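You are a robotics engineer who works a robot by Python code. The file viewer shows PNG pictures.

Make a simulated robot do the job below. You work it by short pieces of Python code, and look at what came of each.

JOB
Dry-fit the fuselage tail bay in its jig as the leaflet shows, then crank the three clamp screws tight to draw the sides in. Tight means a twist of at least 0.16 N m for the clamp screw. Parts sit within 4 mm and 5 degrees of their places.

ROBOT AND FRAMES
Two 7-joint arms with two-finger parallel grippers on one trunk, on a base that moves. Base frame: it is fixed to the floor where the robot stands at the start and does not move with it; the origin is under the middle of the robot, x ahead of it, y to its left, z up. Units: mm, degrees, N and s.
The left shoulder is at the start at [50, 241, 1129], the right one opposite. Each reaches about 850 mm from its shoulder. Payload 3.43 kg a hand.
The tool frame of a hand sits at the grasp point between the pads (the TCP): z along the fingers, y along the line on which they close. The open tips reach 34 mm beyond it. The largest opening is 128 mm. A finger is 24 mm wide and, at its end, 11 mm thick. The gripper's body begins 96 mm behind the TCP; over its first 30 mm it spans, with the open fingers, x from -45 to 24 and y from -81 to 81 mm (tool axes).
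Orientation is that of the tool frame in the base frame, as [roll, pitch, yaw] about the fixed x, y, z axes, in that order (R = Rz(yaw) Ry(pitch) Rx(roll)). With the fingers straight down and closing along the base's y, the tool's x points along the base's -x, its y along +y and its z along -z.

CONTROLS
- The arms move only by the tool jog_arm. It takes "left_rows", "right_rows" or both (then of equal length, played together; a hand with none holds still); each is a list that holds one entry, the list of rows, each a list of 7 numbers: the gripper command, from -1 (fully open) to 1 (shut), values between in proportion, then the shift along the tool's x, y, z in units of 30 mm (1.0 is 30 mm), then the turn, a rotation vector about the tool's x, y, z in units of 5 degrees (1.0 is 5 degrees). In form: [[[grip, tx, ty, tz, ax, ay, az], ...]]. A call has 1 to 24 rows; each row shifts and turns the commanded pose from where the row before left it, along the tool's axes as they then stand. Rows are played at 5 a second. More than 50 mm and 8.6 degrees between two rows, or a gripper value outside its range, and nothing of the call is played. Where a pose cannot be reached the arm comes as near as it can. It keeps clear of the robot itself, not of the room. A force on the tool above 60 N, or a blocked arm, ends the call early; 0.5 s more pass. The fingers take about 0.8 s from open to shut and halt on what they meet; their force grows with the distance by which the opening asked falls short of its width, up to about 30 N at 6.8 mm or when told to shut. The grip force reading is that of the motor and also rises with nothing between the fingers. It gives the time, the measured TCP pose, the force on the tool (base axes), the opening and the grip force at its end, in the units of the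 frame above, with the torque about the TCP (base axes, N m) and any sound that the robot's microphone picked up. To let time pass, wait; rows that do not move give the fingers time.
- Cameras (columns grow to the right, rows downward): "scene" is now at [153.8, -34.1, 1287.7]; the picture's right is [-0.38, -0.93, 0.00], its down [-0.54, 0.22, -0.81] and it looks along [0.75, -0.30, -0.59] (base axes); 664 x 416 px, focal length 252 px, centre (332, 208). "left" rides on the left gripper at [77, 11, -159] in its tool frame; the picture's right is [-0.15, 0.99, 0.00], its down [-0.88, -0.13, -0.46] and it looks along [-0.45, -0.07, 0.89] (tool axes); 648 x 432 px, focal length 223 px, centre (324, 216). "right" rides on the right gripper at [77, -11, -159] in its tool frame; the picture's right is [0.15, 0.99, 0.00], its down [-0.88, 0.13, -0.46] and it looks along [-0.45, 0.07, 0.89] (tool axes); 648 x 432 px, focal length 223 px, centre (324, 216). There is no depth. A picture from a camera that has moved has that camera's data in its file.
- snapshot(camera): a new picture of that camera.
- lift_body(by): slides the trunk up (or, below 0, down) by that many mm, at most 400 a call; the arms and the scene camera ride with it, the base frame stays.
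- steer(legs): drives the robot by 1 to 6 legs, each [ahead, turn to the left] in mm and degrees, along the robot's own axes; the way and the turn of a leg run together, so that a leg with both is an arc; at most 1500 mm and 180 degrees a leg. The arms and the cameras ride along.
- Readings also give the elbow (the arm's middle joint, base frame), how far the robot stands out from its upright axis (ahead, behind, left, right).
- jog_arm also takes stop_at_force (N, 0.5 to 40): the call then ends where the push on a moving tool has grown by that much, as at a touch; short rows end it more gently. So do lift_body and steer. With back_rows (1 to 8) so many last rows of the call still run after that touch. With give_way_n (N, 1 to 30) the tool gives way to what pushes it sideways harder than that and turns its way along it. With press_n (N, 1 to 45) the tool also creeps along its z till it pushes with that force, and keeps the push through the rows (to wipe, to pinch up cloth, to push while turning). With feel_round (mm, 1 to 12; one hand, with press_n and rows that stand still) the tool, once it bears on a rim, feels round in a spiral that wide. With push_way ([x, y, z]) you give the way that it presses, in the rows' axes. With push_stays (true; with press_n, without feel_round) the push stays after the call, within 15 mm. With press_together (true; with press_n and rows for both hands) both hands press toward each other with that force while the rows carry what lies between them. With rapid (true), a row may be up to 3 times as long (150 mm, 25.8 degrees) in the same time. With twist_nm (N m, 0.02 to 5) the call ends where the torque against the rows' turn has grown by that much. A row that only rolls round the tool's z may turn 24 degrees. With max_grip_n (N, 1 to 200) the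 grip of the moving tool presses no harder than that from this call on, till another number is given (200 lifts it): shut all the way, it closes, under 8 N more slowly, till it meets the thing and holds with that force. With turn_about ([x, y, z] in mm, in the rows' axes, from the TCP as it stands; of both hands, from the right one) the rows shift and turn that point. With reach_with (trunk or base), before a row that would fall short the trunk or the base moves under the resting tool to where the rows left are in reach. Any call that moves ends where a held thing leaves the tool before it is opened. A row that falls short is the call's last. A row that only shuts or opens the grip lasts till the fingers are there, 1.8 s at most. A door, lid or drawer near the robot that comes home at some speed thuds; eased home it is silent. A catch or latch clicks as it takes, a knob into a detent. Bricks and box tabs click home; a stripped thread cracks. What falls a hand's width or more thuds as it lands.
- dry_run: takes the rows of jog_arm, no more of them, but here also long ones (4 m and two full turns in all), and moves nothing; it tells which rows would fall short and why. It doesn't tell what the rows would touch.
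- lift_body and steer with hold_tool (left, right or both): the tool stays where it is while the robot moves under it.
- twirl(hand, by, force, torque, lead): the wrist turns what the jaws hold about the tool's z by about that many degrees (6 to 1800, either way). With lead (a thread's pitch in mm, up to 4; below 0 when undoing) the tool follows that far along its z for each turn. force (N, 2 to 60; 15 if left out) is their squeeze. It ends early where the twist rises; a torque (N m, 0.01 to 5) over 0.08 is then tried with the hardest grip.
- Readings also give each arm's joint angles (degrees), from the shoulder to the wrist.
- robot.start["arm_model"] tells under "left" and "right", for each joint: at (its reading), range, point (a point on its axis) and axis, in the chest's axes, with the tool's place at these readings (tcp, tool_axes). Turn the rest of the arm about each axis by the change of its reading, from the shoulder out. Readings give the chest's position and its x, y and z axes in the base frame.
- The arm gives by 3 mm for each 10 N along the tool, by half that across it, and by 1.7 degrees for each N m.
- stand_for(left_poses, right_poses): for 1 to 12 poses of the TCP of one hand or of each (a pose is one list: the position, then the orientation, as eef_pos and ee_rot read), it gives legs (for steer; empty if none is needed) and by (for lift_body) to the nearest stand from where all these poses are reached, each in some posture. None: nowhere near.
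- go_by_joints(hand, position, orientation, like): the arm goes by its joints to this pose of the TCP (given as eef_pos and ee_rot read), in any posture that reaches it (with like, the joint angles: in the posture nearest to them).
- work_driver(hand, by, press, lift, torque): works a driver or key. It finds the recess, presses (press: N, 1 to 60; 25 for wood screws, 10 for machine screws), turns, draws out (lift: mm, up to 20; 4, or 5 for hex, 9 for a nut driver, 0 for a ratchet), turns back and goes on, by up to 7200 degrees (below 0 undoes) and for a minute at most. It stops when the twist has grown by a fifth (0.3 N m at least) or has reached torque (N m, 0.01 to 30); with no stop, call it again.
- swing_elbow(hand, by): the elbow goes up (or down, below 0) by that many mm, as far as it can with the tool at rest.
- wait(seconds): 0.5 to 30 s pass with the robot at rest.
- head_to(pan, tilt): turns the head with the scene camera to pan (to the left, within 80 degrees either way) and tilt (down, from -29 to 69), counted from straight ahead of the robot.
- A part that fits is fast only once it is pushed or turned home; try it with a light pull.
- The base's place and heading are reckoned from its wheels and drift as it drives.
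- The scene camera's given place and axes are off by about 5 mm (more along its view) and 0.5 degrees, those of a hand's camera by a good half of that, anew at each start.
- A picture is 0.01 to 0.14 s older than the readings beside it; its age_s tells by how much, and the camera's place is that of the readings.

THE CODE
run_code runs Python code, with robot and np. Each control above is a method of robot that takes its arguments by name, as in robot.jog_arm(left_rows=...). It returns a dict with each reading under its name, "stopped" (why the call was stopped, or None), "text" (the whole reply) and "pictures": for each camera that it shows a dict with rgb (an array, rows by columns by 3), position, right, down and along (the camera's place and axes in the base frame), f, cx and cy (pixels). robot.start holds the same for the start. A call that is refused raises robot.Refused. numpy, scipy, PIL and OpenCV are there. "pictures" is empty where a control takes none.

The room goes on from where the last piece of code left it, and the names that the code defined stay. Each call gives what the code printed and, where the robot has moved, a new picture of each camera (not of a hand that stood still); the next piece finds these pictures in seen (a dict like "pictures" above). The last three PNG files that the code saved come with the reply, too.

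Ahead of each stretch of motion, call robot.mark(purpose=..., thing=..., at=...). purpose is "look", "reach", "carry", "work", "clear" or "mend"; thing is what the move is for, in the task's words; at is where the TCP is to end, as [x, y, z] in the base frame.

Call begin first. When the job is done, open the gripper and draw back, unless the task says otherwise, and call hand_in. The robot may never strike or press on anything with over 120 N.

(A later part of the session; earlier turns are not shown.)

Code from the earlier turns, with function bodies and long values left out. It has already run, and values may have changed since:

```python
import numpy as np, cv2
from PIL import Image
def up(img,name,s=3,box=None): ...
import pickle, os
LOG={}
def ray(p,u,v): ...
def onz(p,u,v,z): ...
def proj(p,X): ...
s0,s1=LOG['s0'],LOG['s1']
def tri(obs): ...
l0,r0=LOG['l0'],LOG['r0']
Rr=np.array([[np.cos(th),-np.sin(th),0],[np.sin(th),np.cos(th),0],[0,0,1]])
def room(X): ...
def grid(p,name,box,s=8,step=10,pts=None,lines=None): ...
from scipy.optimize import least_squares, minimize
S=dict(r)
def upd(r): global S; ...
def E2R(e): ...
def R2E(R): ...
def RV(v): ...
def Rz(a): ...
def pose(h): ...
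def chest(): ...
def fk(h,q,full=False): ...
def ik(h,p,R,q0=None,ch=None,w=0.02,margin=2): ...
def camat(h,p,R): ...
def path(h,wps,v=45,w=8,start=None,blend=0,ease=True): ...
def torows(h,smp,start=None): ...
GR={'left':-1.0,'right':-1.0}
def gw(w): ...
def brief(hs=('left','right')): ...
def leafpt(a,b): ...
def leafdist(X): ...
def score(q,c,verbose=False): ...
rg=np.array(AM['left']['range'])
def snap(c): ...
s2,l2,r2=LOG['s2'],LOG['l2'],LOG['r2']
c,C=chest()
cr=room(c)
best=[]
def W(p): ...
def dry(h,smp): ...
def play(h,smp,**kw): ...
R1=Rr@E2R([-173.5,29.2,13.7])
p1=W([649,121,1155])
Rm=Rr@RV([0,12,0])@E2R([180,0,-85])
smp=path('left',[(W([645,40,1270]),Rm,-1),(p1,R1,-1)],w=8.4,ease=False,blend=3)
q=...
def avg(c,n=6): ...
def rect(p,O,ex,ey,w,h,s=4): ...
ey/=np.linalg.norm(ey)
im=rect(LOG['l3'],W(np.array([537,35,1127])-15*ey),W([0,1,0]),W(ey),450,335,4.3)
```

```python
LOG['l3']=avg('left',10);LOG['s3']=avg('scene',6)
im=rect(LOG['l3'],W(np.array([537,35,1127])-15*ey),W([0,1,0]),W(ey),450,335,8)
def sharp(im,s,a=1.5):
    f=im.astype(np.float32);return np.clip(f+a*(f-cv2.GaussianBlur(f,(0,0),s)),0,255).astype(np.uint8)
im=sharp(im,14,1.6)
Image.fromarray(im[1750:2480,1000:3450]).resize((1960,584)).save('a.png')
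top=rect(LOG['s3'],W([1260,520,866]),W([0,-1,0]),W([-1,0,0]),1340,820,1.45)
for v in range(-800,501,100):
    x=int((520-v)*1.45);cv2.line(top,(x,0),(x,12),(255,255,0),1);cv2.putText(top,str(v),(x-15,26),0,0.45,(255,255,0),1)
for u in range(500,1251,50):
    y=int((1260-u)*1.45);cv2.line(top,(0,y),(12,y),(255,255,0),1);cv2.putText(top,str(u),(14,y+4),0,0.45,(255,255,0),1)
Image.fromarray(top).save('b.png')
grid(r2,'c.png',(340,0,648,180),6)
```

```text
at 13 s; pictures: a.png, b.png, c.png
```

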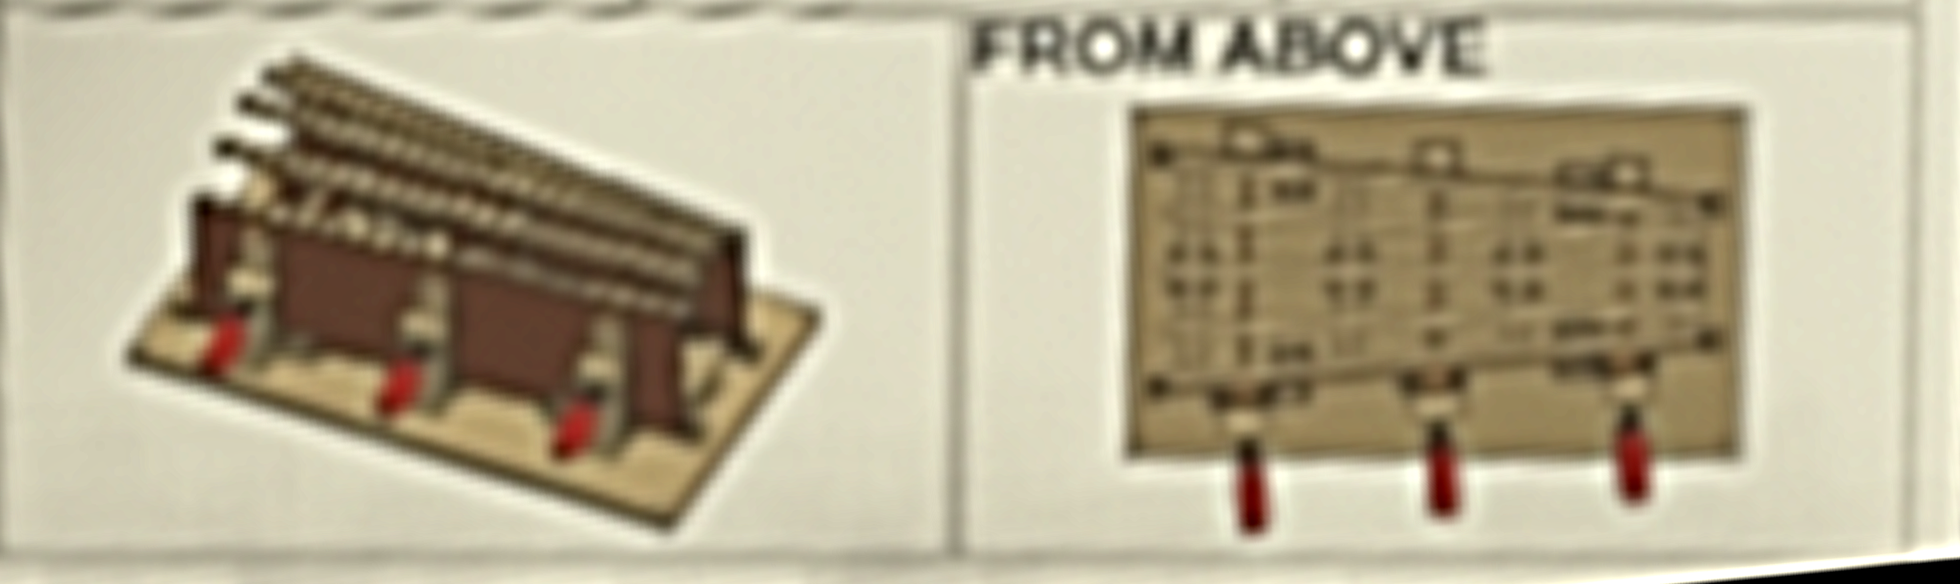

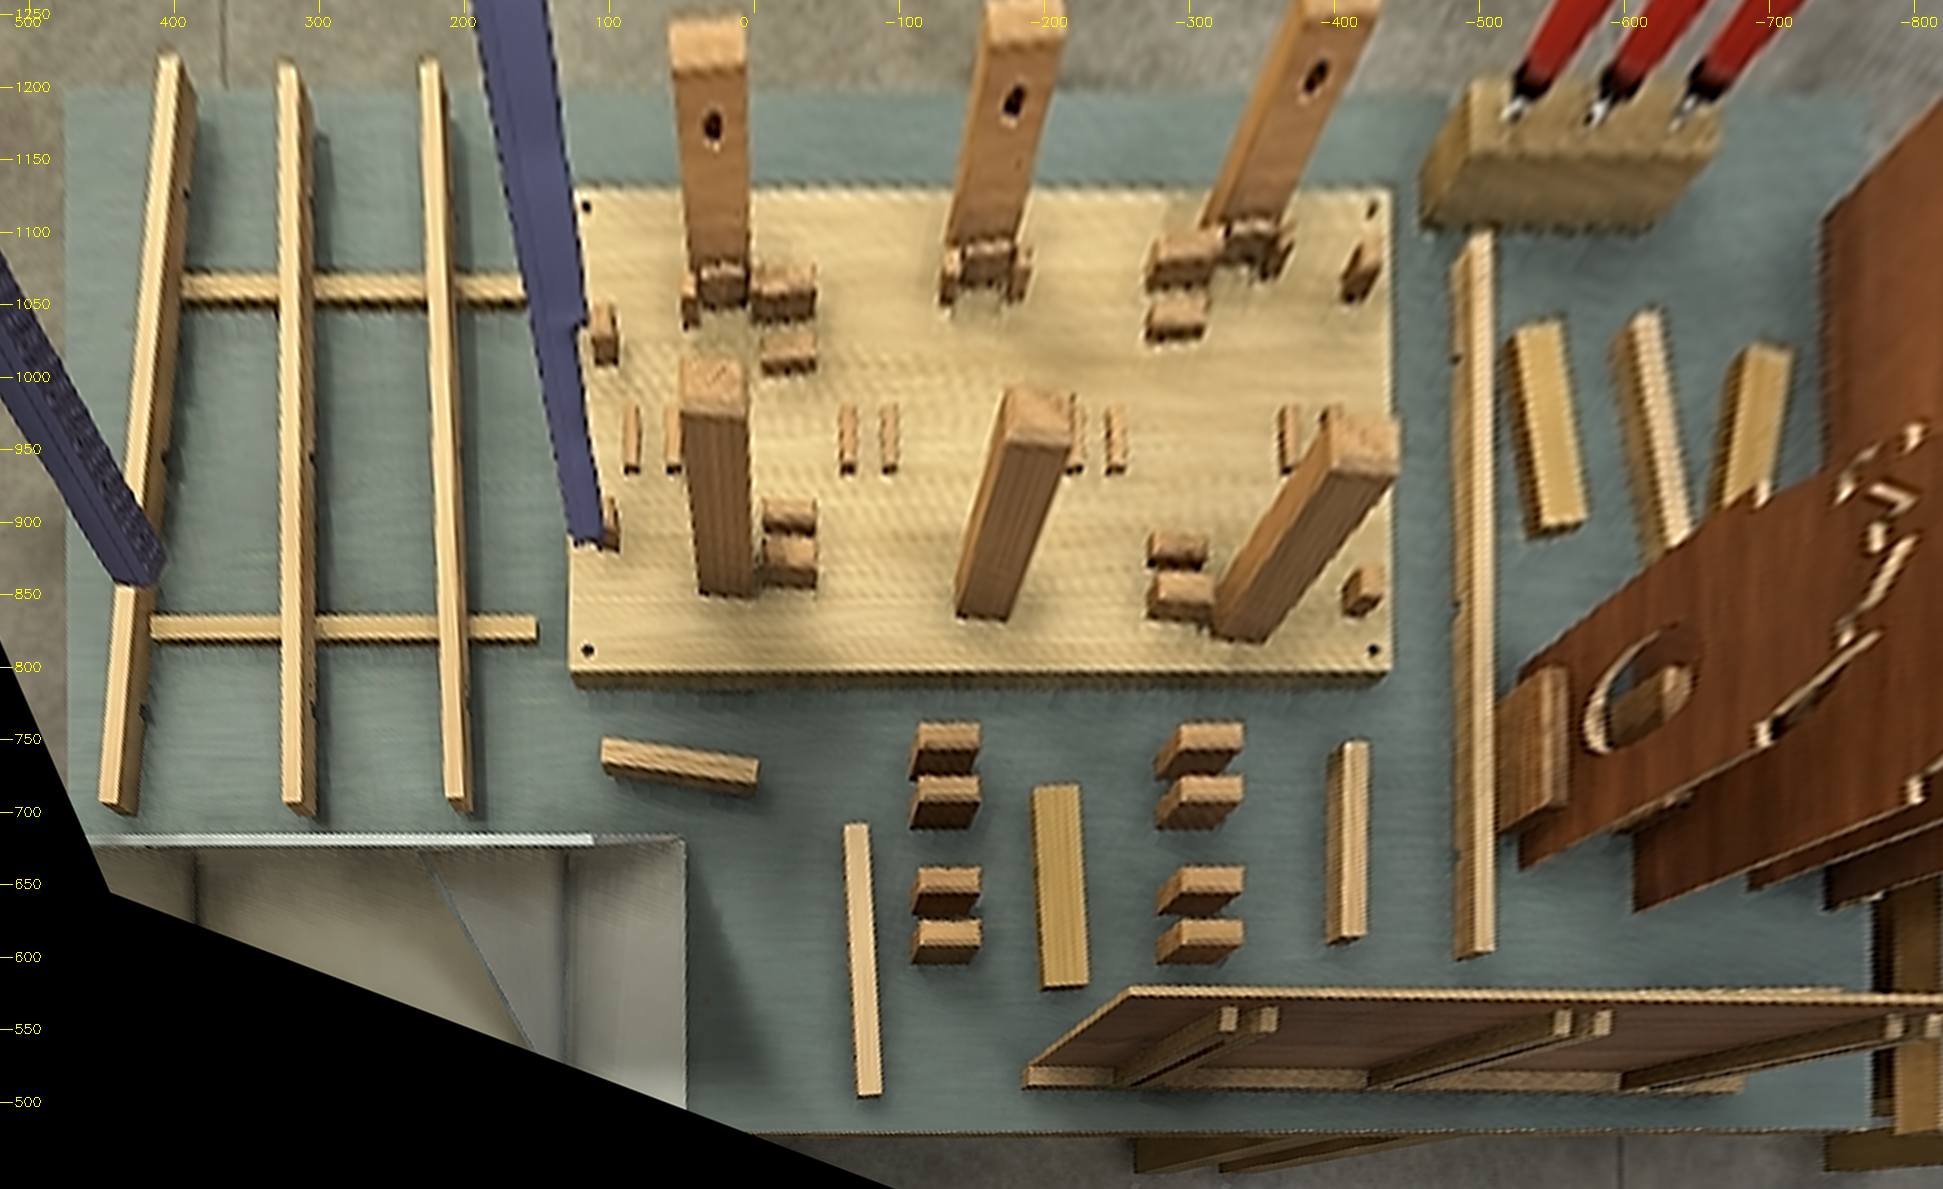

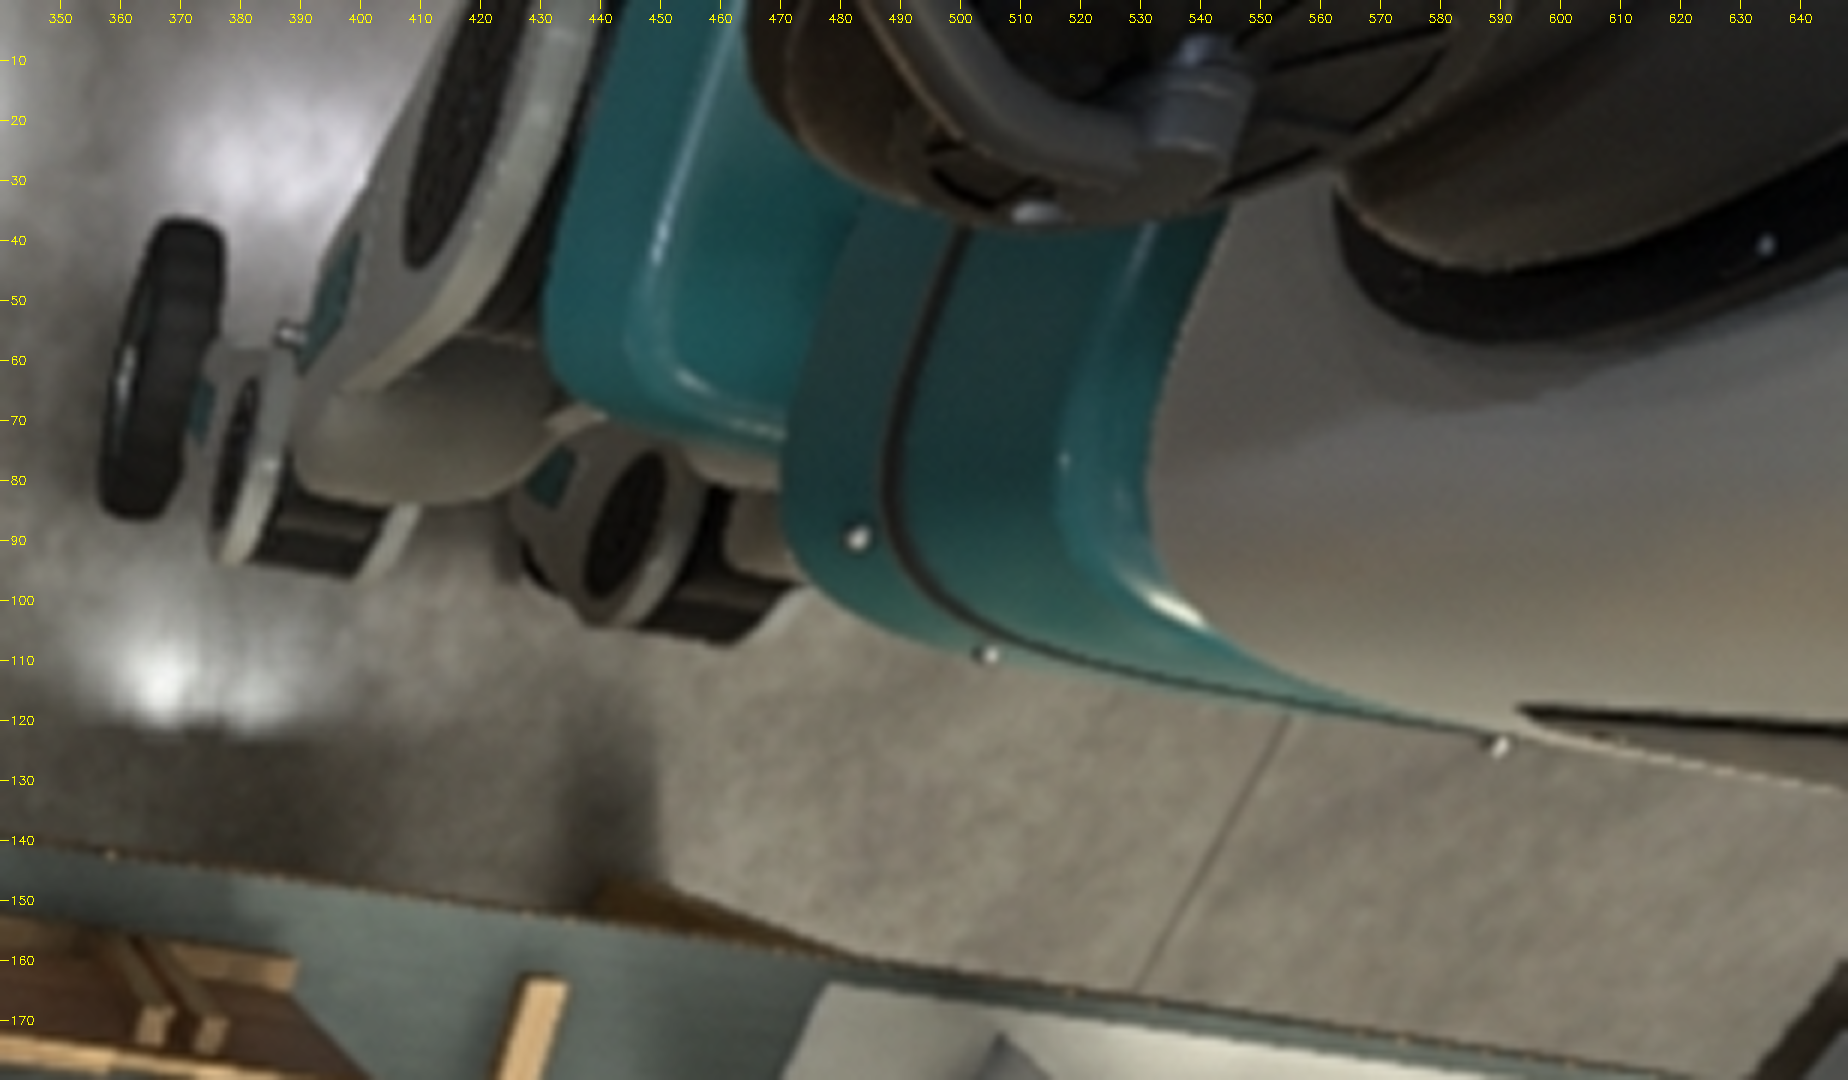

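```python
import time
s3,l3=LOG['s3'],LOG['l3']
LOG['r3']=avg('right',6);r3=LOG['r3']
def multi(specs,name,cols=None):
    ims=[]
    for sp in specs:
        grid(sp[0],'_t.png',*sp[1:3],**(sp[3] if len(sp)>3 else {}));ims.append(np.array(Image.open('_t.png')));os.remove('_t.png')
    cols=cols or len(ims);rows=[ims[i:i+cols] for i in range(0,len(ims),cols)];out=[]
    for rw in rows:
        h=max(i.shape[0] for i in rw);out.append(np.hstack([np.pad(i,((0,h-i.shape[0]+4),(0,4),(0,0))) for i in rw]))
    w=max(o.shape[1] for o in out)
    Image.fromarray(np.vstack([np.pad(o,((0,0),(0,w-o.shape[1]),(0,0))) for o in out])).save(name)
multi([(s3,(385,215,625,355),7)],'a.png')
multi([(r3,(145,125,415,195),7),(l2,(10,95,280,180),7)],'b.png',1)
```

```text
at 13 s; pictures: a.png, b.png
```

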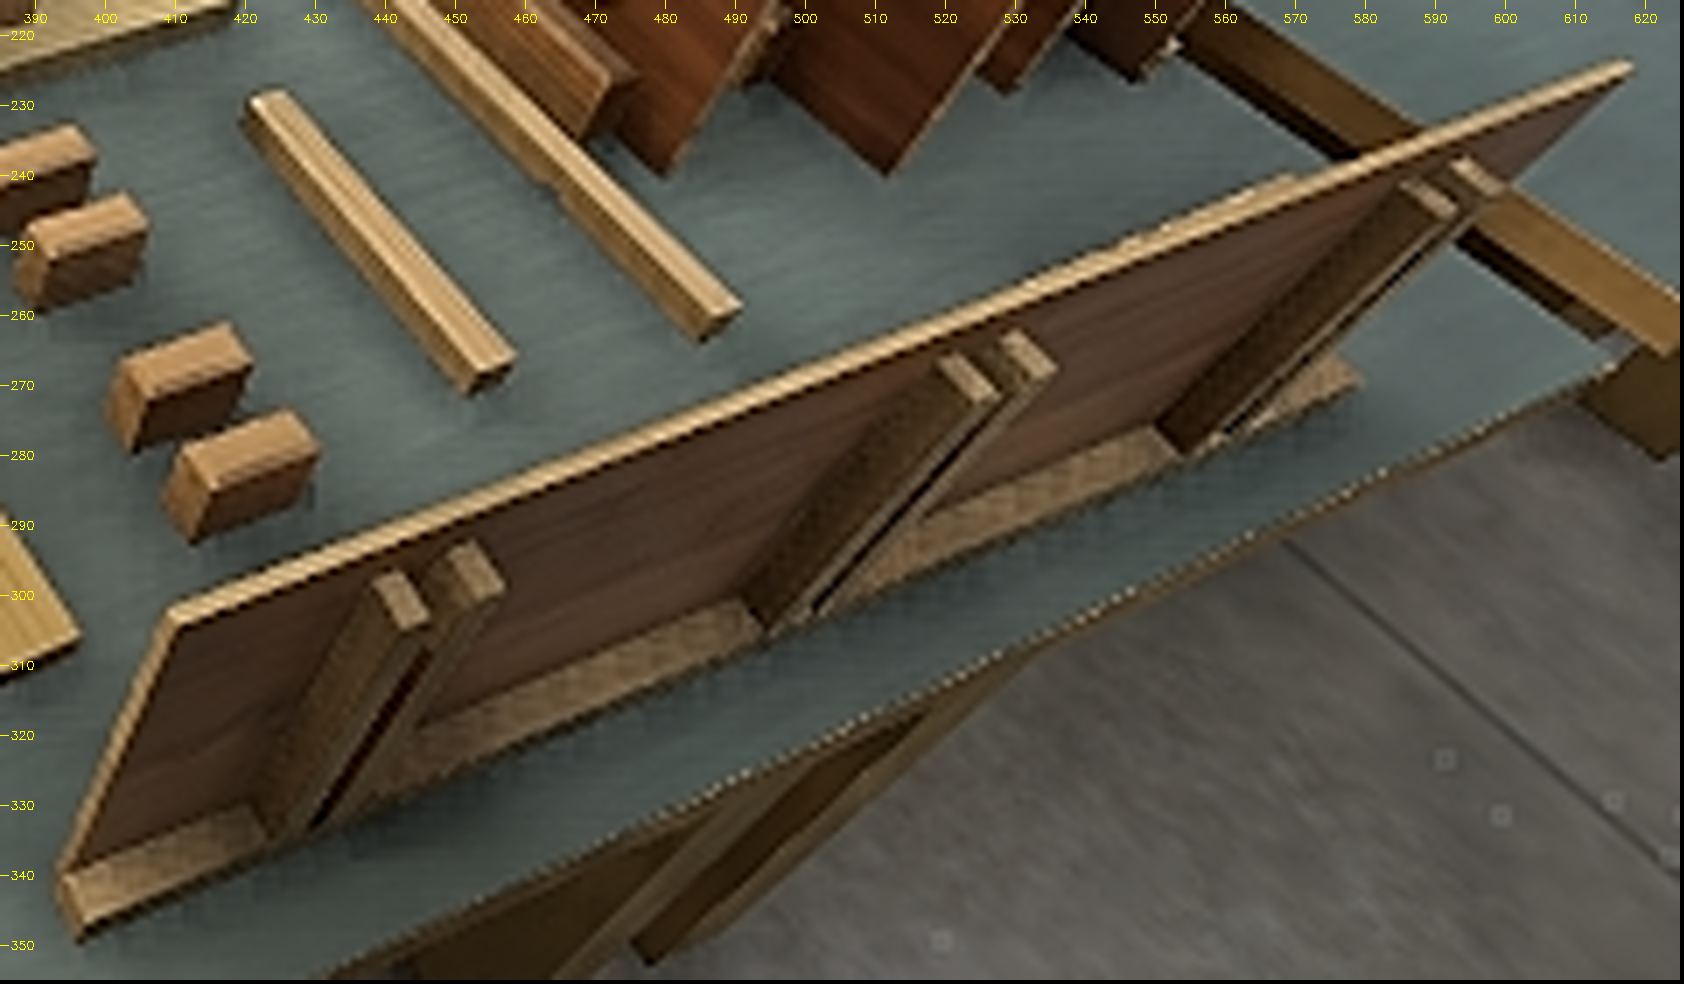

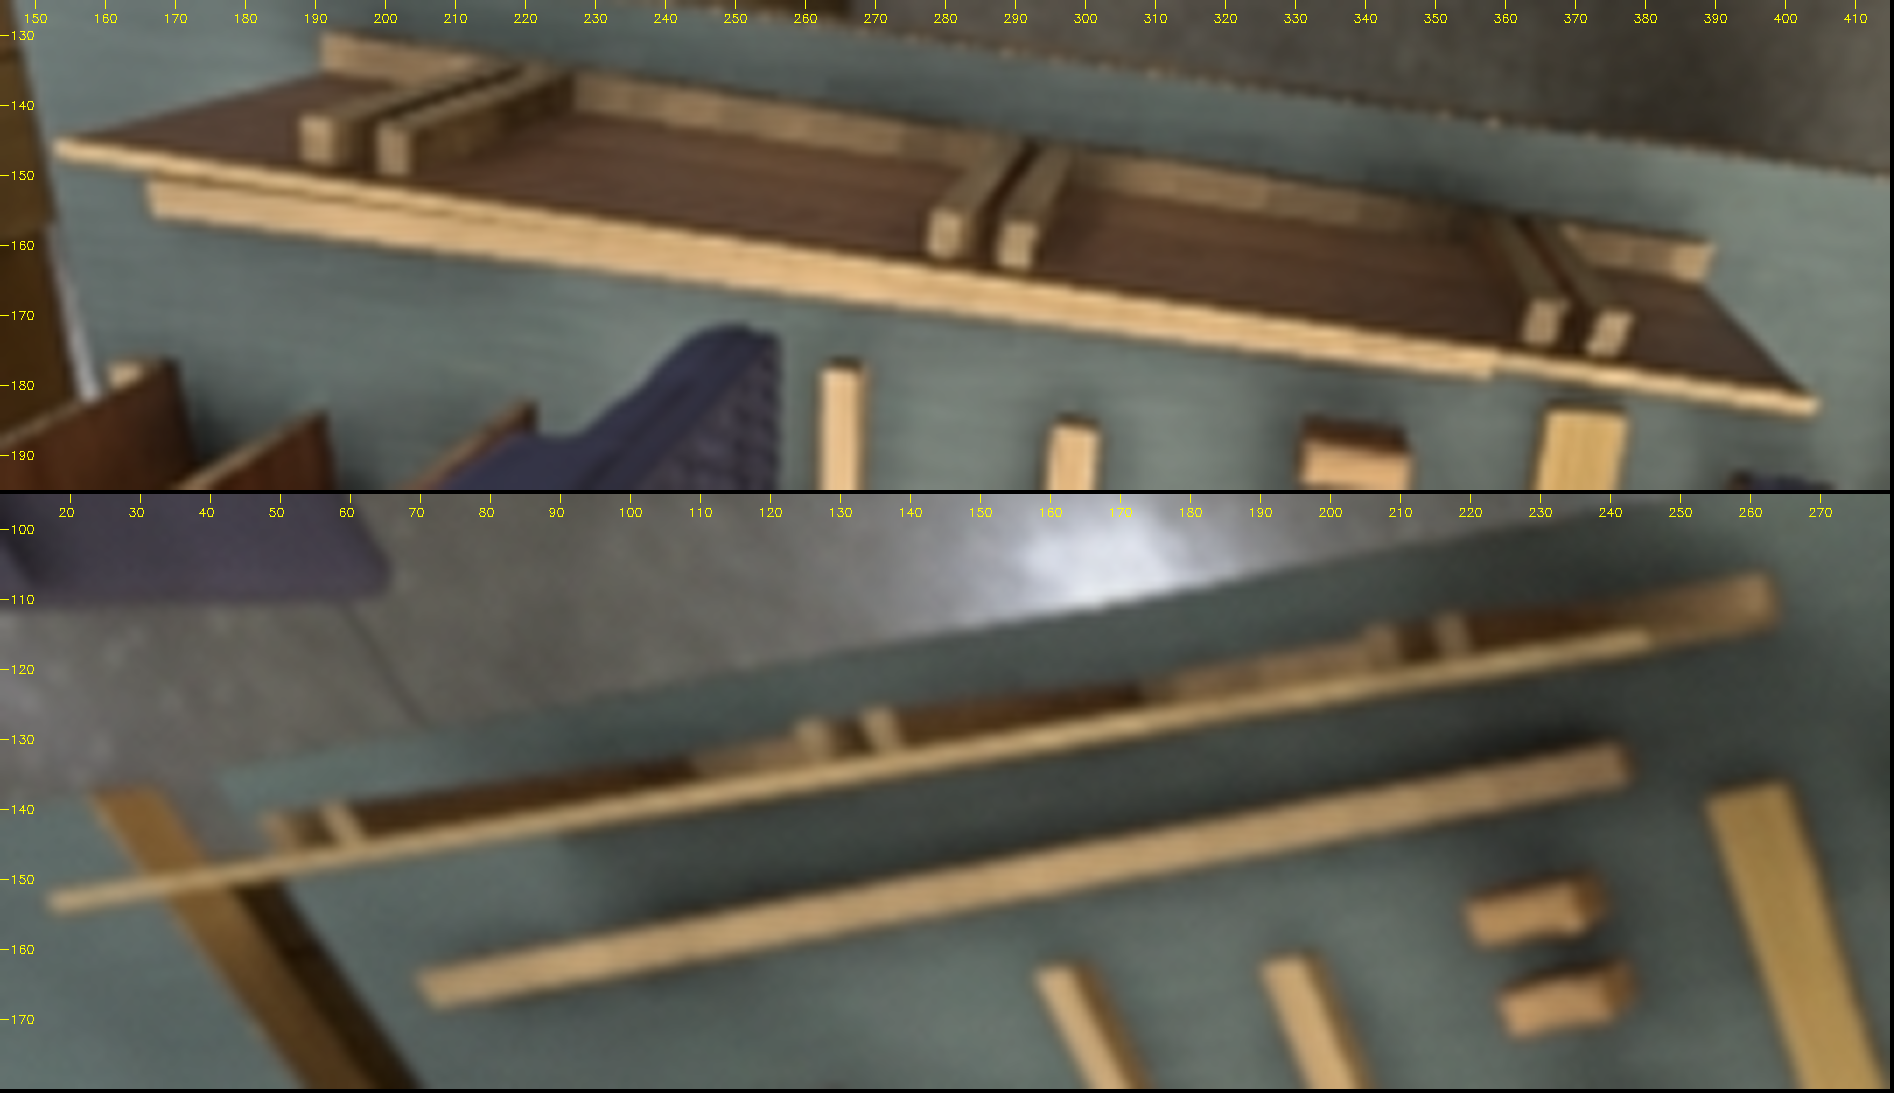

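```python
PIC={}  # name -> dict(p=picture, cam=, st=stance id)
OBS={}  # (pic,pt)->(u,v)
def addpic(n,p,cam,st): PIC[n]=dict(p=p,cam=cam,st=st)
for n,p,cam,st in (('s0',s0,'scene',0),('l0',l0,'left',0),('r0',r0,'right',0),('s3',s3,'scene',1),('r3',r3,'right',1),('l2',l2,'left',1),('l3',l3,'left',1)): addpic(n,p,cam,st)
def obs(pic,d,x0=0,y0=0,s=1,ox=0,oy=0):
    for k,(u,v) in d.items(): OBS[(pic,k)]=(x0+(u-ox)/s,y0+(v-oy)/s)
obs('s3',dict(AtL=(172,620),AtR=(1627,66),u1a=(400,598),u1b=(475,570),u2a=(968,380),u2b=(1028,356),u3a=(1428,195),u3b=(1478,178),AbL=(82,915),AbR=(1362,380),cN=(496,365),cF=(266,95),L2N=(727,312),rk4=(250,449),rk3=(185,358)),385,215,7)
obs('r3',dict(AtR=(56,147),AtL=(1817,406),u3b=(318,140),u3a=(395,149),u2b=(945,234),u2a=(1017,245),u1b=(1543,321),u1a=(1609,333),AbR=(322,35),AbL=(1714,243),L1R=(150,197),L2N=(841,369),cN=(1076,427),rk4=(1357,465),k1N=(1587,411)),145,125,7)
obs('l2',dict(AtR=(50,903),AtL=(1647,638),u3b=(282,830),u3a=(342,822),u2b=(818,738),u2a=(880,729),u1b=(1382,642),u1a=(1452,634),L1R=(426,990),L1L=(1615,764),L2N=(1055,970),cN=(1283,961),rk4=(1525,915),rk3=(1558,1005),k1N=(1746,792)),10,95,7,0,494)
obs('s0',dict(AtL=(143,346),u1a=(372,380),u1b=(447,373),u2a=(975,300),u2b=(1041,291),u3a=(1512,228),u3b=(1569,218),AbL=(95,783),AbR=(1542,527),cF=(424,246)),360,160,8)
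multi([(l3,(400,0,648,200),7)],'a.png')
multi([(s3,(195,135,465,390),5)],'b.png')
multi([(l2,(130,85,420,290),6)],'c.png')
```

```text
at 13 s; pictures: a.png, b.png, c.png
```

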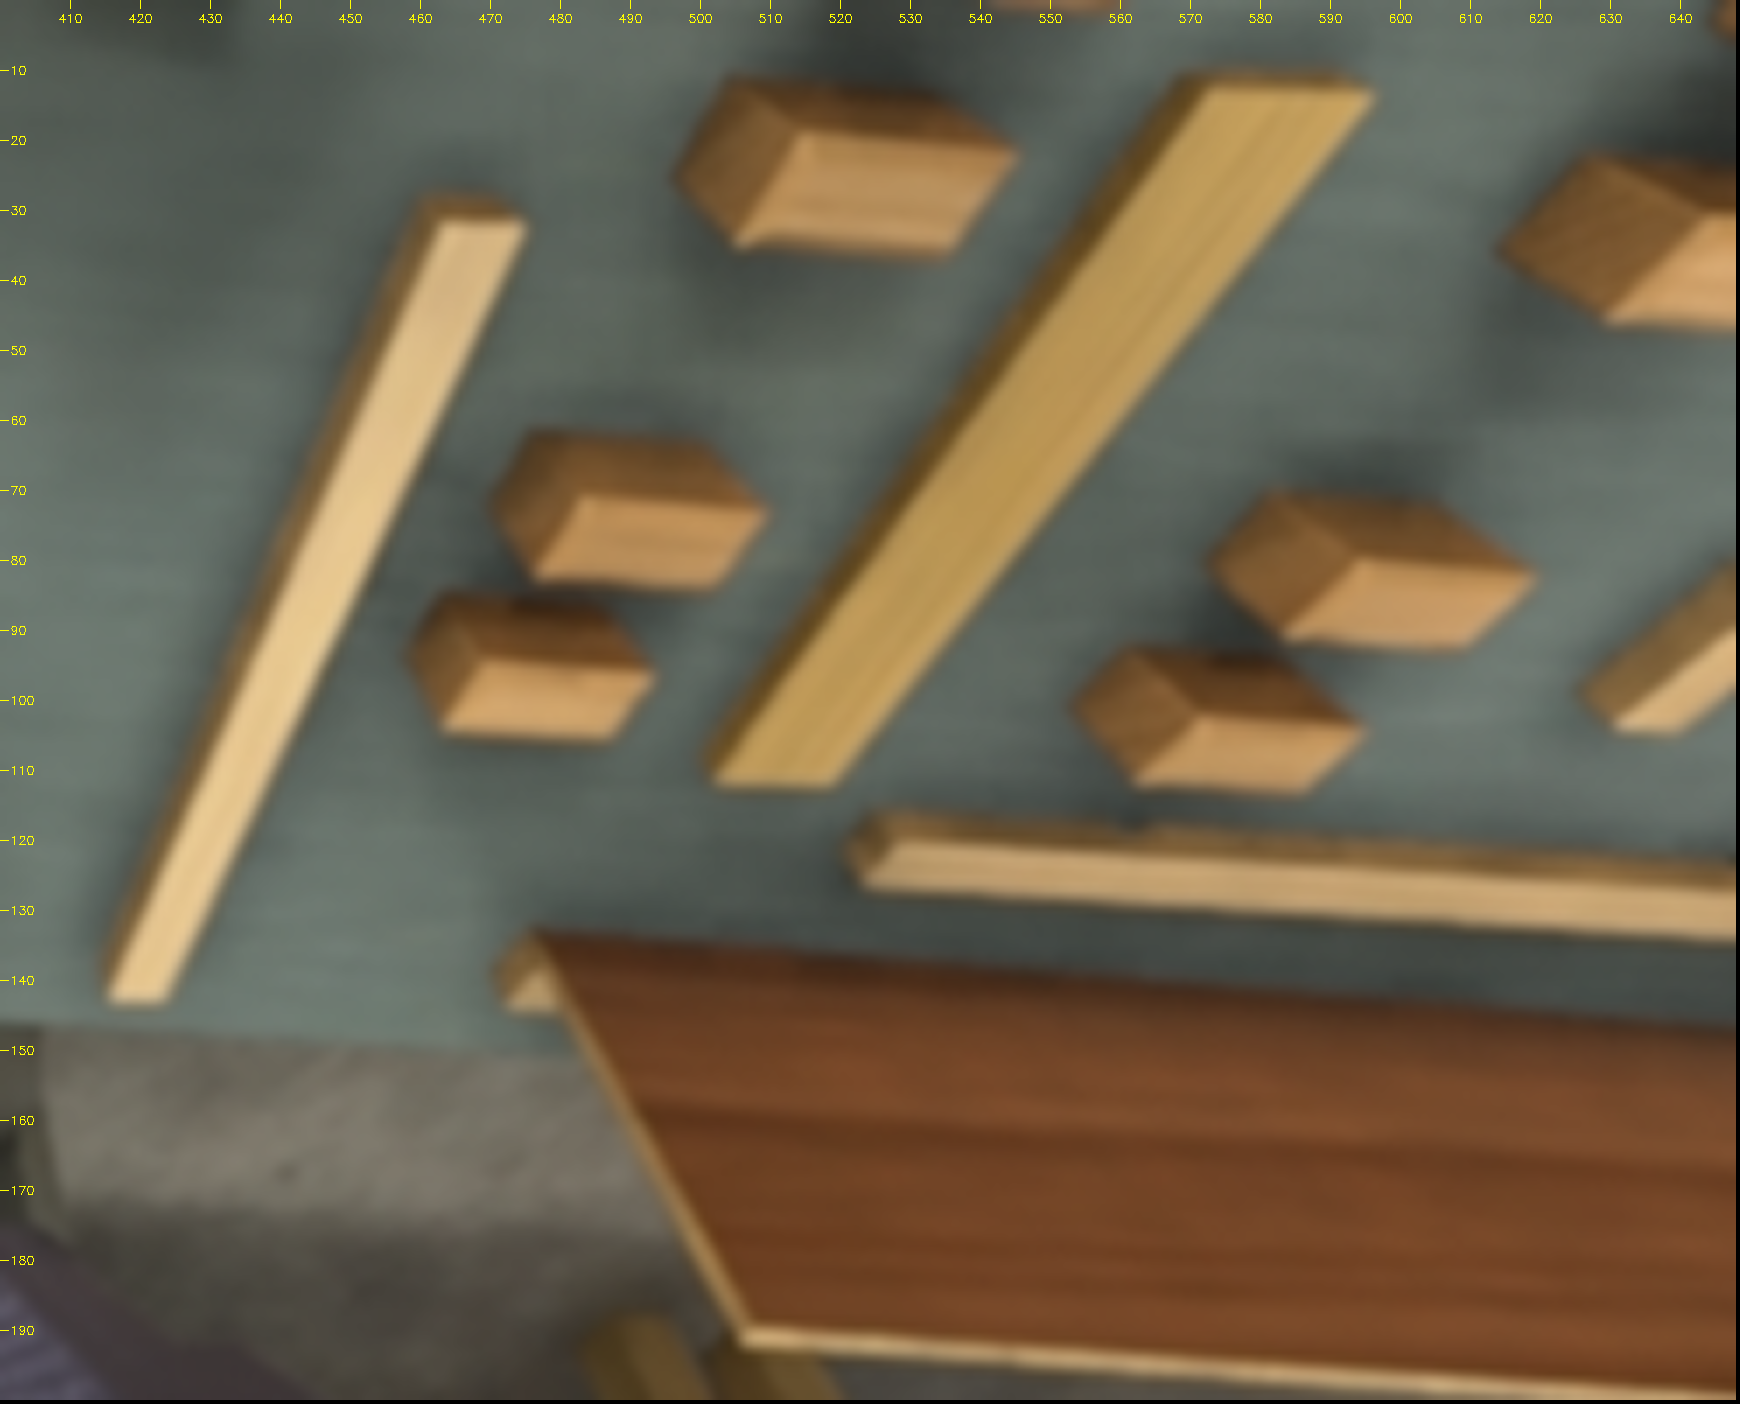

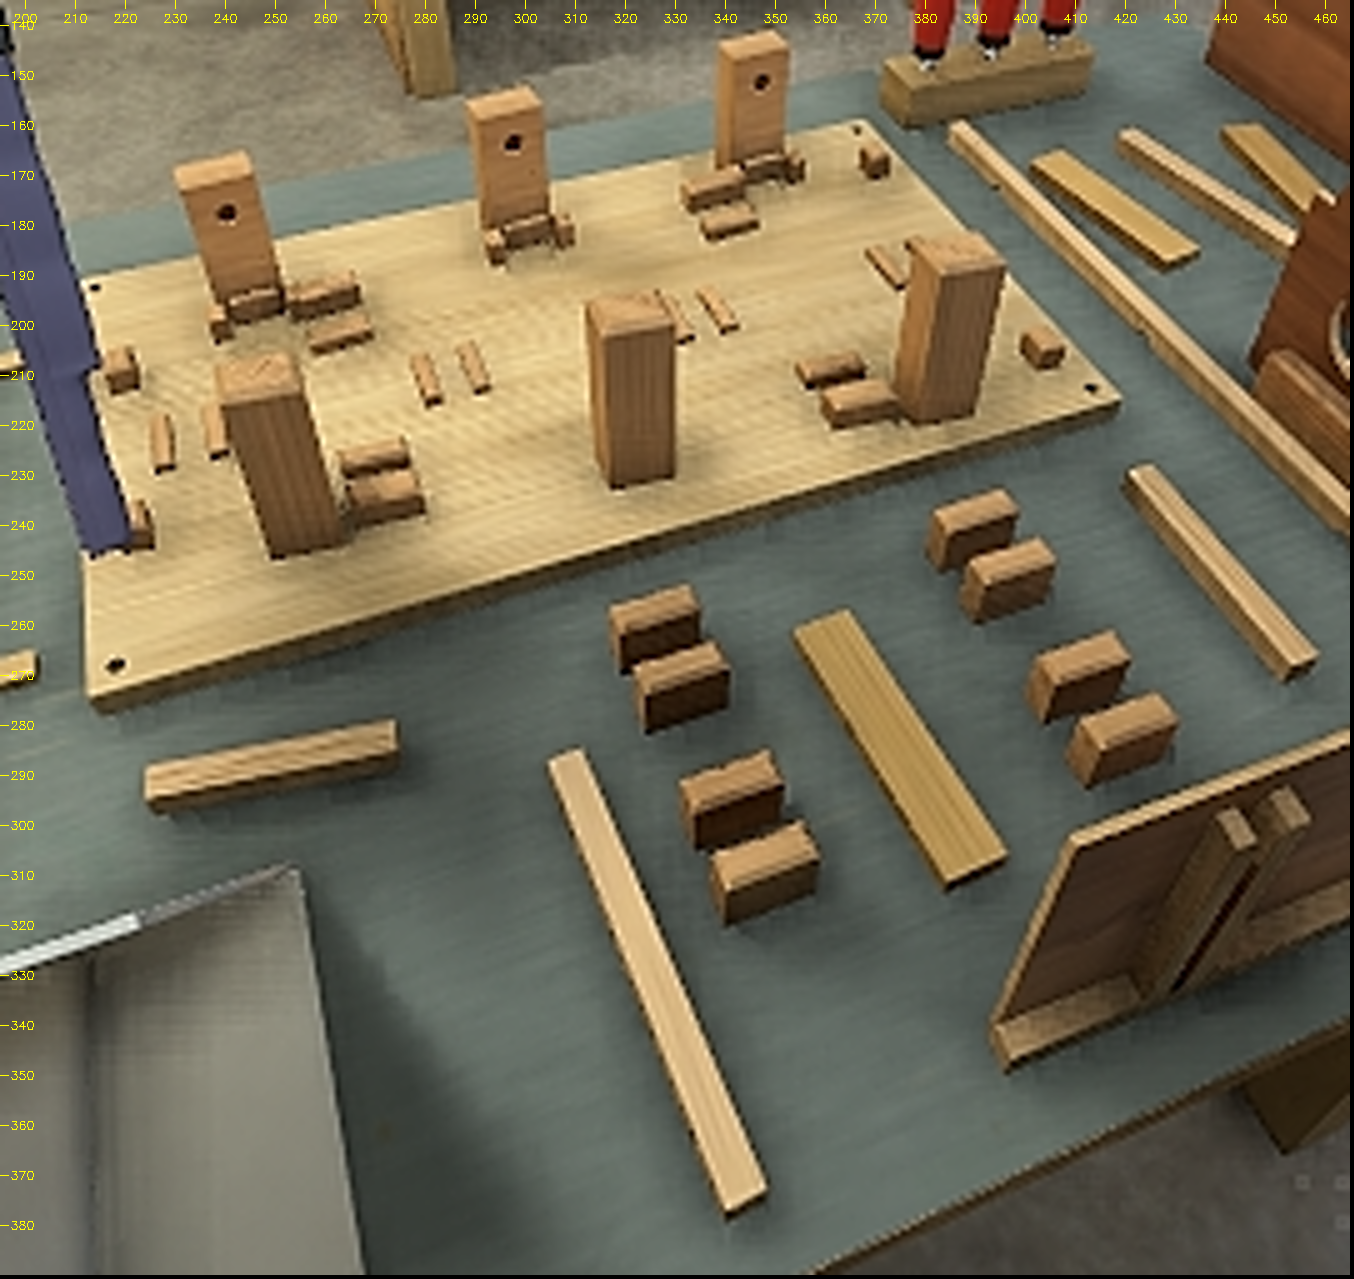

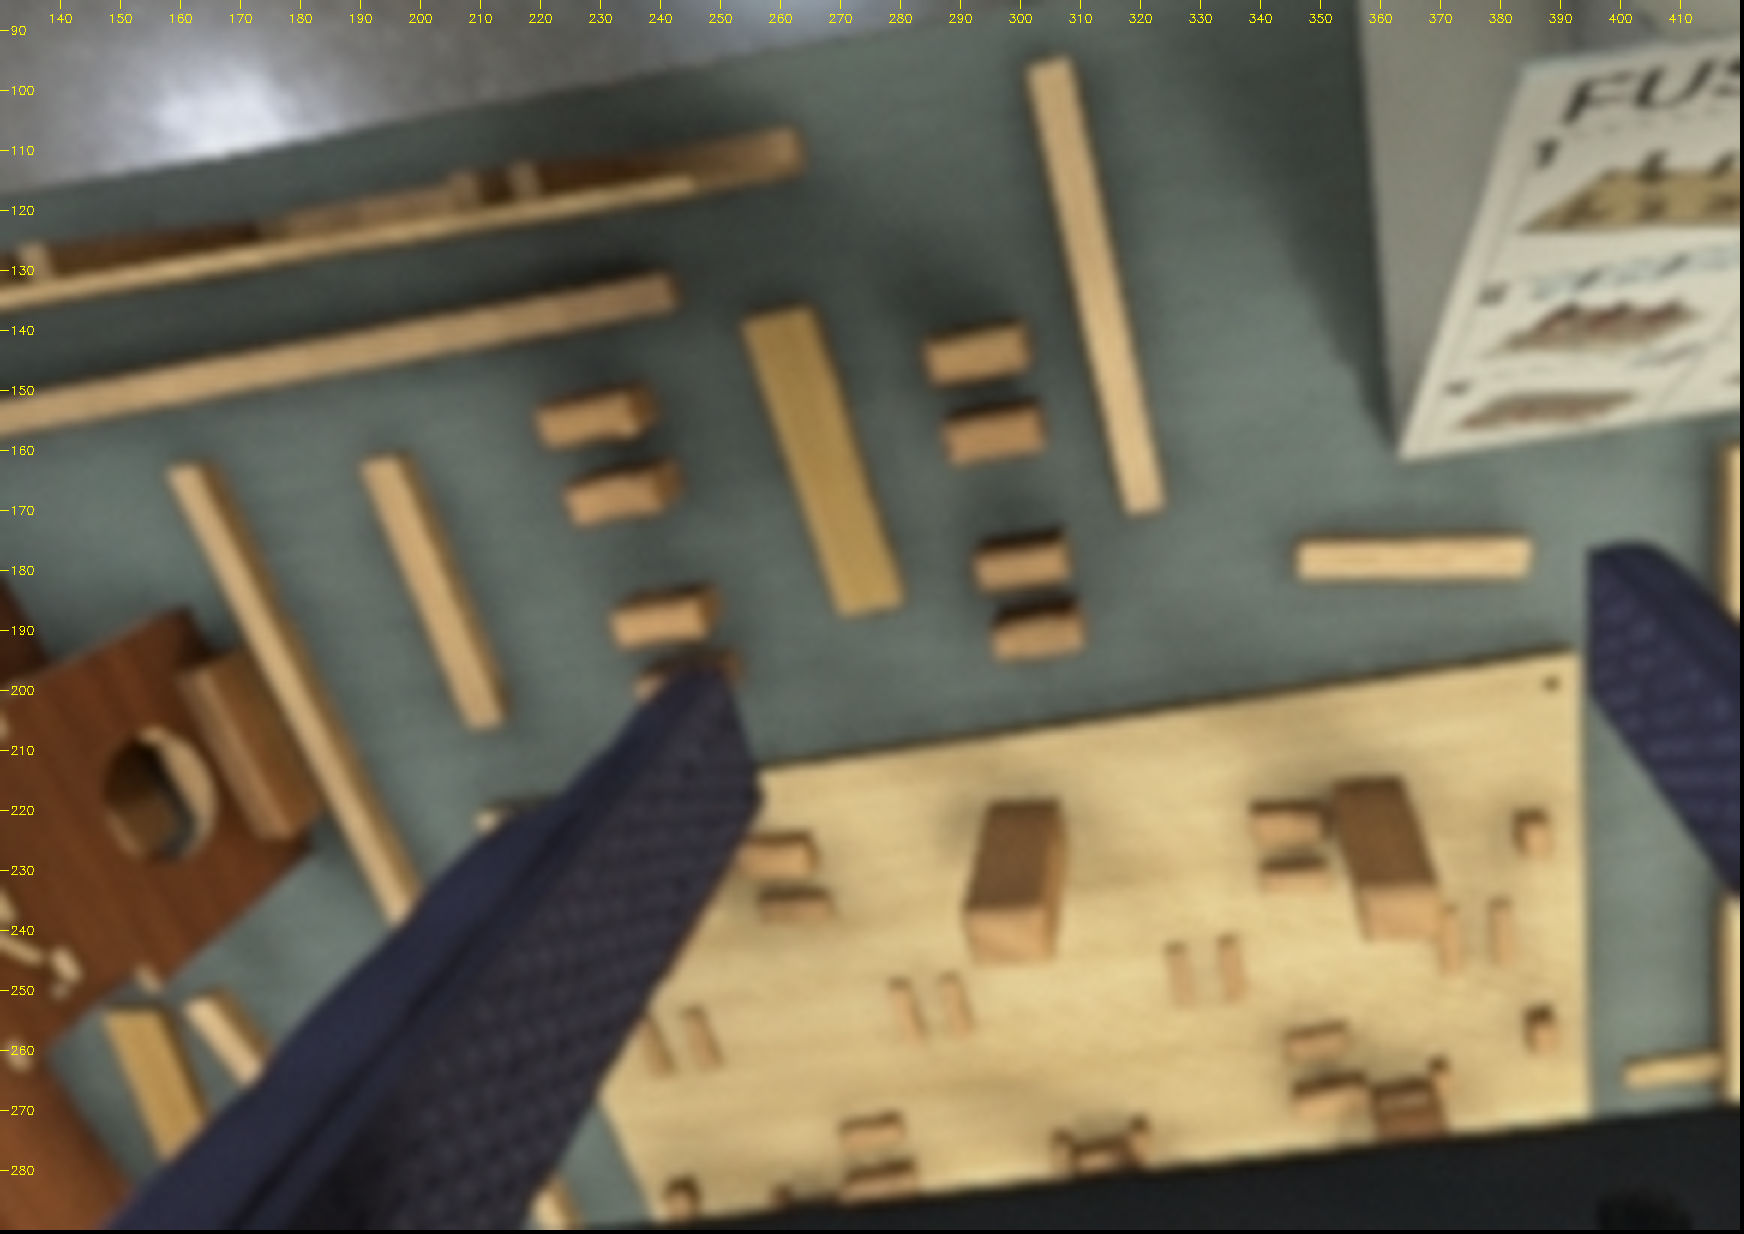

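```python
obs('l3',dict(bF=(483,222),bN=(136,1002),k1F=(1293,90),k1N=(773,786),L1L=(882,865),AtL=(742,1336),AbL=(503,1008),cN=(1644,732),rk4=(1252,755),rk3=(1411,604),rl4=(548,699),rl3=(650,542),rl2=(876,195)),400,0,7)
obs('s3',dict(bF=(566,755),bN=(748,1194),k1F=(822,620),k1N=(977,869),rl4=(765,848),rl3=(731,775),rl2=(681,665),aL=(146,773),aR=(394,726),hNL=(116,665),hFL=(95,288),hNR=(1091,388),hFR=(857,130),pb2=(631,312),pb1=(260,373),pb3=(956,252),h1=(227,212),h2=(513,142),h3=(761,82),k2N=(1181,256),dN=None or (1296,240)),195,135,5)
del OBS[('s3','dN')]
obs('l2',dict(bN=(1049,61),bF=(1144,513),k1F=(871,610),rl4=(977,355),rl3=(995,437),rl2=(1023,568),aL=(1531,558),aR=(1298,561),hNL=(1551,684),pb2=(1010,934),pb1=(1401,911),cF=(487,726),k2N=(130,1013)),130,85,6)
obs('s0',dict(h1=(345,279),h2=(824,223),hFL=(127,434),hNR=(1771,650),pb1=(358,410),pb2=(955,378),pb3=(1517,340)),230,115,10)
obs('s0',dict(k2N=(528,590)),370,100,9)
obs('l0',dict(bN=(880,599),bF=(900,779),k1F=(758,799),aR=(970,808)),0,0,3)
obs('r0',dict(bN=(1176,757)),0,0,3)
CAL={'scene':np.zeros(6),'left':np.zeros(6),'right':np.zeros(6)}
ST={}  # stance -> (dx,dy,dth deg) about stance centre
STC={0:np.zeros(3),1:np.array([242.,-20,0])}
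def corr(p,cal,st=None,stc=None):
    A=np.array([p['right'],p['down'],p['along']],float).T
    U,_,Vt=np.linalg.svd(A);A=U@Vt
    pos=np.array(p['position'],float)+A@cal[:3];A=A@RV(cal[3:6])
    if st is not None:
        Q=Rz(st[2]);pos=stc+Q@(pos-stc)+[st[0],st[1],0];A=Q@A
    return dict(p,position=pos,right=A[:,0],down=A[:,1],along=A[:,2])
def cp(n):
    e=PIC[n];return corr(e['p'],CAL[e['cam']],ST.get(e['st']),STC[e['st']])
PT={}
def ba(ref,stprior=(8,8,1),extra=None,fixcal=False,picsig=(0.4,0.06),show=1.0):
    names=sorted({k for _,k in OBS});names=[k for k in names if sum((q,k) in OBS for q in PIC)>=2]
    sts=[s for s in STC if s!=ref];pics=list(PIC)
    X0=[PT[k] if k in PT else tri([(cp(q),*OBS[(q,k)]) for q in PIC if (q,k) in OBS])[0] for k in names]
    x0=np.r_[np.concatenate([CAL[c] for c in CAL]),np.concatenate([ST.get(s,np.zeros(3)) for s in sts]),np.zeros(6*len(pics)),np.concatenate(X0)]
    idx={q:([i for i,k in enumerate(names) if (q,k) in OBS]) for q in pics}
    uv={q:np.array([OBS[(q,names[i])] for i in idx[q]]) for q in pics}
    sig=np.r_[[4,4,6,.5,.5,.5],[2.5,2.5,3.5,.3,.3,.3],[2.5,2.5,3.5,.3,.3,.3]]
    ns=len(sts);o1=18+3*ns;o2=o1+6*len(pics)
    def f(x,det=False):
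        cal=dict(zip(CAL,x[:18].reshape(3,6)));st=dict(zip(sts,x[18:o1].reshape(-1,3)));dp=x[o1:o2].reshape(-1,6);X=x[o2:].reshape(-1,3);res=[]
        for j,q in enumerate(pics):
            if not idx[q]: res.append(np.zeros(0));continue
            e=PIC[q];c=corr(e['p'],cal[e['cam']]+dp[j],st.get(e['st']),STC[e['st']])
            res.append(((proj(c,X[idx[q]])-uv[q])/0.35).ravel())
        if det: return res
        ex=extra(dict(zip(names,X))) if extra else []
        return np.r_[np.concatenate(res),x[:18]/sig,(x[18:o1].reshape(-1,3)/stprior).ravel(),(dp/np.repeat(picsig,3)).ravel(),ex]
    s=least_squares(f,x0,loss='soft_l1',f_scale=2,x_scale='jac',max_nfev=40)
    x=s.x
    for c,v in zip(CAL,x[:18].reshape(3,6)): CAL[c]=v
    for k,v in zip(sts,x[18:o1].reshape(-1,3)): ST[k]=v
    ST[ref]=np.zeros(3)
    for k,v in zip(names,x[o2:].reshape(-1,3)): PT[k]=v
    cov=np.linalg.pinv(s.jac.T@s.jac);sdv=np.sqrt(np.diag(cov))
    with np.printoptions(precision=2):
        for i,c in enumerate(CAL): print(c,CAL[c],'+-',sdv[6*i:6*i+6])
        print(ST)
    for q,rs in zip(pics,f(x,True)):
        if len(rs):
            e=np.linalg.norm(rs.reshape(-1,2),axis=1)*.35;print(q,'rms %.2f'%np.sqrt(np.mean(e**2)),[(names[i],round(float(a),1)) for i,a in zip(idx[q],e) if a>show])
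    return names
def ex(X): return [(X[a][2]-X[b][2])/0.5 for a,b in (('bN','bF'),('bN','cN'),('cN','cF'),('aL','aR'),('aL','bN'),('k1N','k1F'),('k1N','k2N'),('L1L','L1R'),('L1L','L2N'),('hNL','hNR'),('hFL','hNL'),('AbL','AbR'),('rk3','rl3'),('rk4','rl4'),('rk3','rk4'),('rl2','rl4'))]
names=ba(1,extra=ex)
for k in names: print(k,room(PT[k]),end='; ')
```

```text
scene [-7.31  2.25  5.91  0.17  0.18 -0.28] +- [1.35 2.15 1.67 0.15 0.18 0.14]
left [ 1.34  0.31  2.01  0.41 -0.03 -0.32] +- [0.88 1.6  1.98 0.12 0.14 0.15]
right [ 0.74  0.06 -5.8  -0.47 -0.09 -0.2 ] +- [2.01 1.88 2.61 0.21 0.2  0.18]
{0: array([ 3.58, -0.74, -0.17]), 1: array([0., 0., 0.])}
s0 rms 0.22 []
l0 rms 0.42 []
r0 rms 0.46 []
s3 rms 0.40 []
r3 rms 0.29 []
l2 rms 6.68 [('k2N', 35.3)]
l3 rms 0.18 []
AbL [ 515.9 -180.5  875.7]; AbR [ 512.  -663.7  875.8]; AtL [ 529.  -182.9 1009.6]; AtR [ 525.4 -664.5 1009.9]; L1L [ 567.  -251.2  874.9]; L1R [ 575.8 -731.7  874.9]; L2N [ 605.9 -488.5  874.9]; aL [741.5 104.5 875.7]; aR [726.1   0.1 875.8]; bF [690.4 -66.1 875.3]; bN [509.  -75.5 875.6]; cF [ 746.2 -401.7  875.6]; cN [ 615.8 -399.7  875.6]; h1 [1033.1   24.5  955.2]; h2 [1048.4 -144.9  955.7]; hFL [1097.6  114.9  877.6]; hNL [803.1 113.1 877.6]; hNR [ 806.8 -412.2  877.7]; k1F [ 718.5 -202.3  870.9]; k1N [ 584.  -209.1  870.9]; k2N [ 900.5 -549.   870.8]; pb1 [849.9  20.3 986.9]; pb2 [ 835.8 -147.9  985.8]; pb3 [ 824.2 -316.6  986.1]; rk3 [ 645.5 -294.4  892.4]; rk4 [ 611.  -294.8  892.3]; rl2 [ 703.9 -124.6  892.3]; rl3 [ 645.3 -124.5  892.5]; rl4 [ 611.3 -124.9  892.4]; u1a [ 520.6 -241.4  995.2]; u1b [ 519.7 -261.2  995.5]; u2a [ 518.8 -412.3  994.9]; u2b [ 518.6 -432.2  994.8]; u3a [ 517.7 -583.7  994.2]; u3b [ 517.5 -603.6  994.2];
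at 13 s; pictures: none, as the robot has not moved
```

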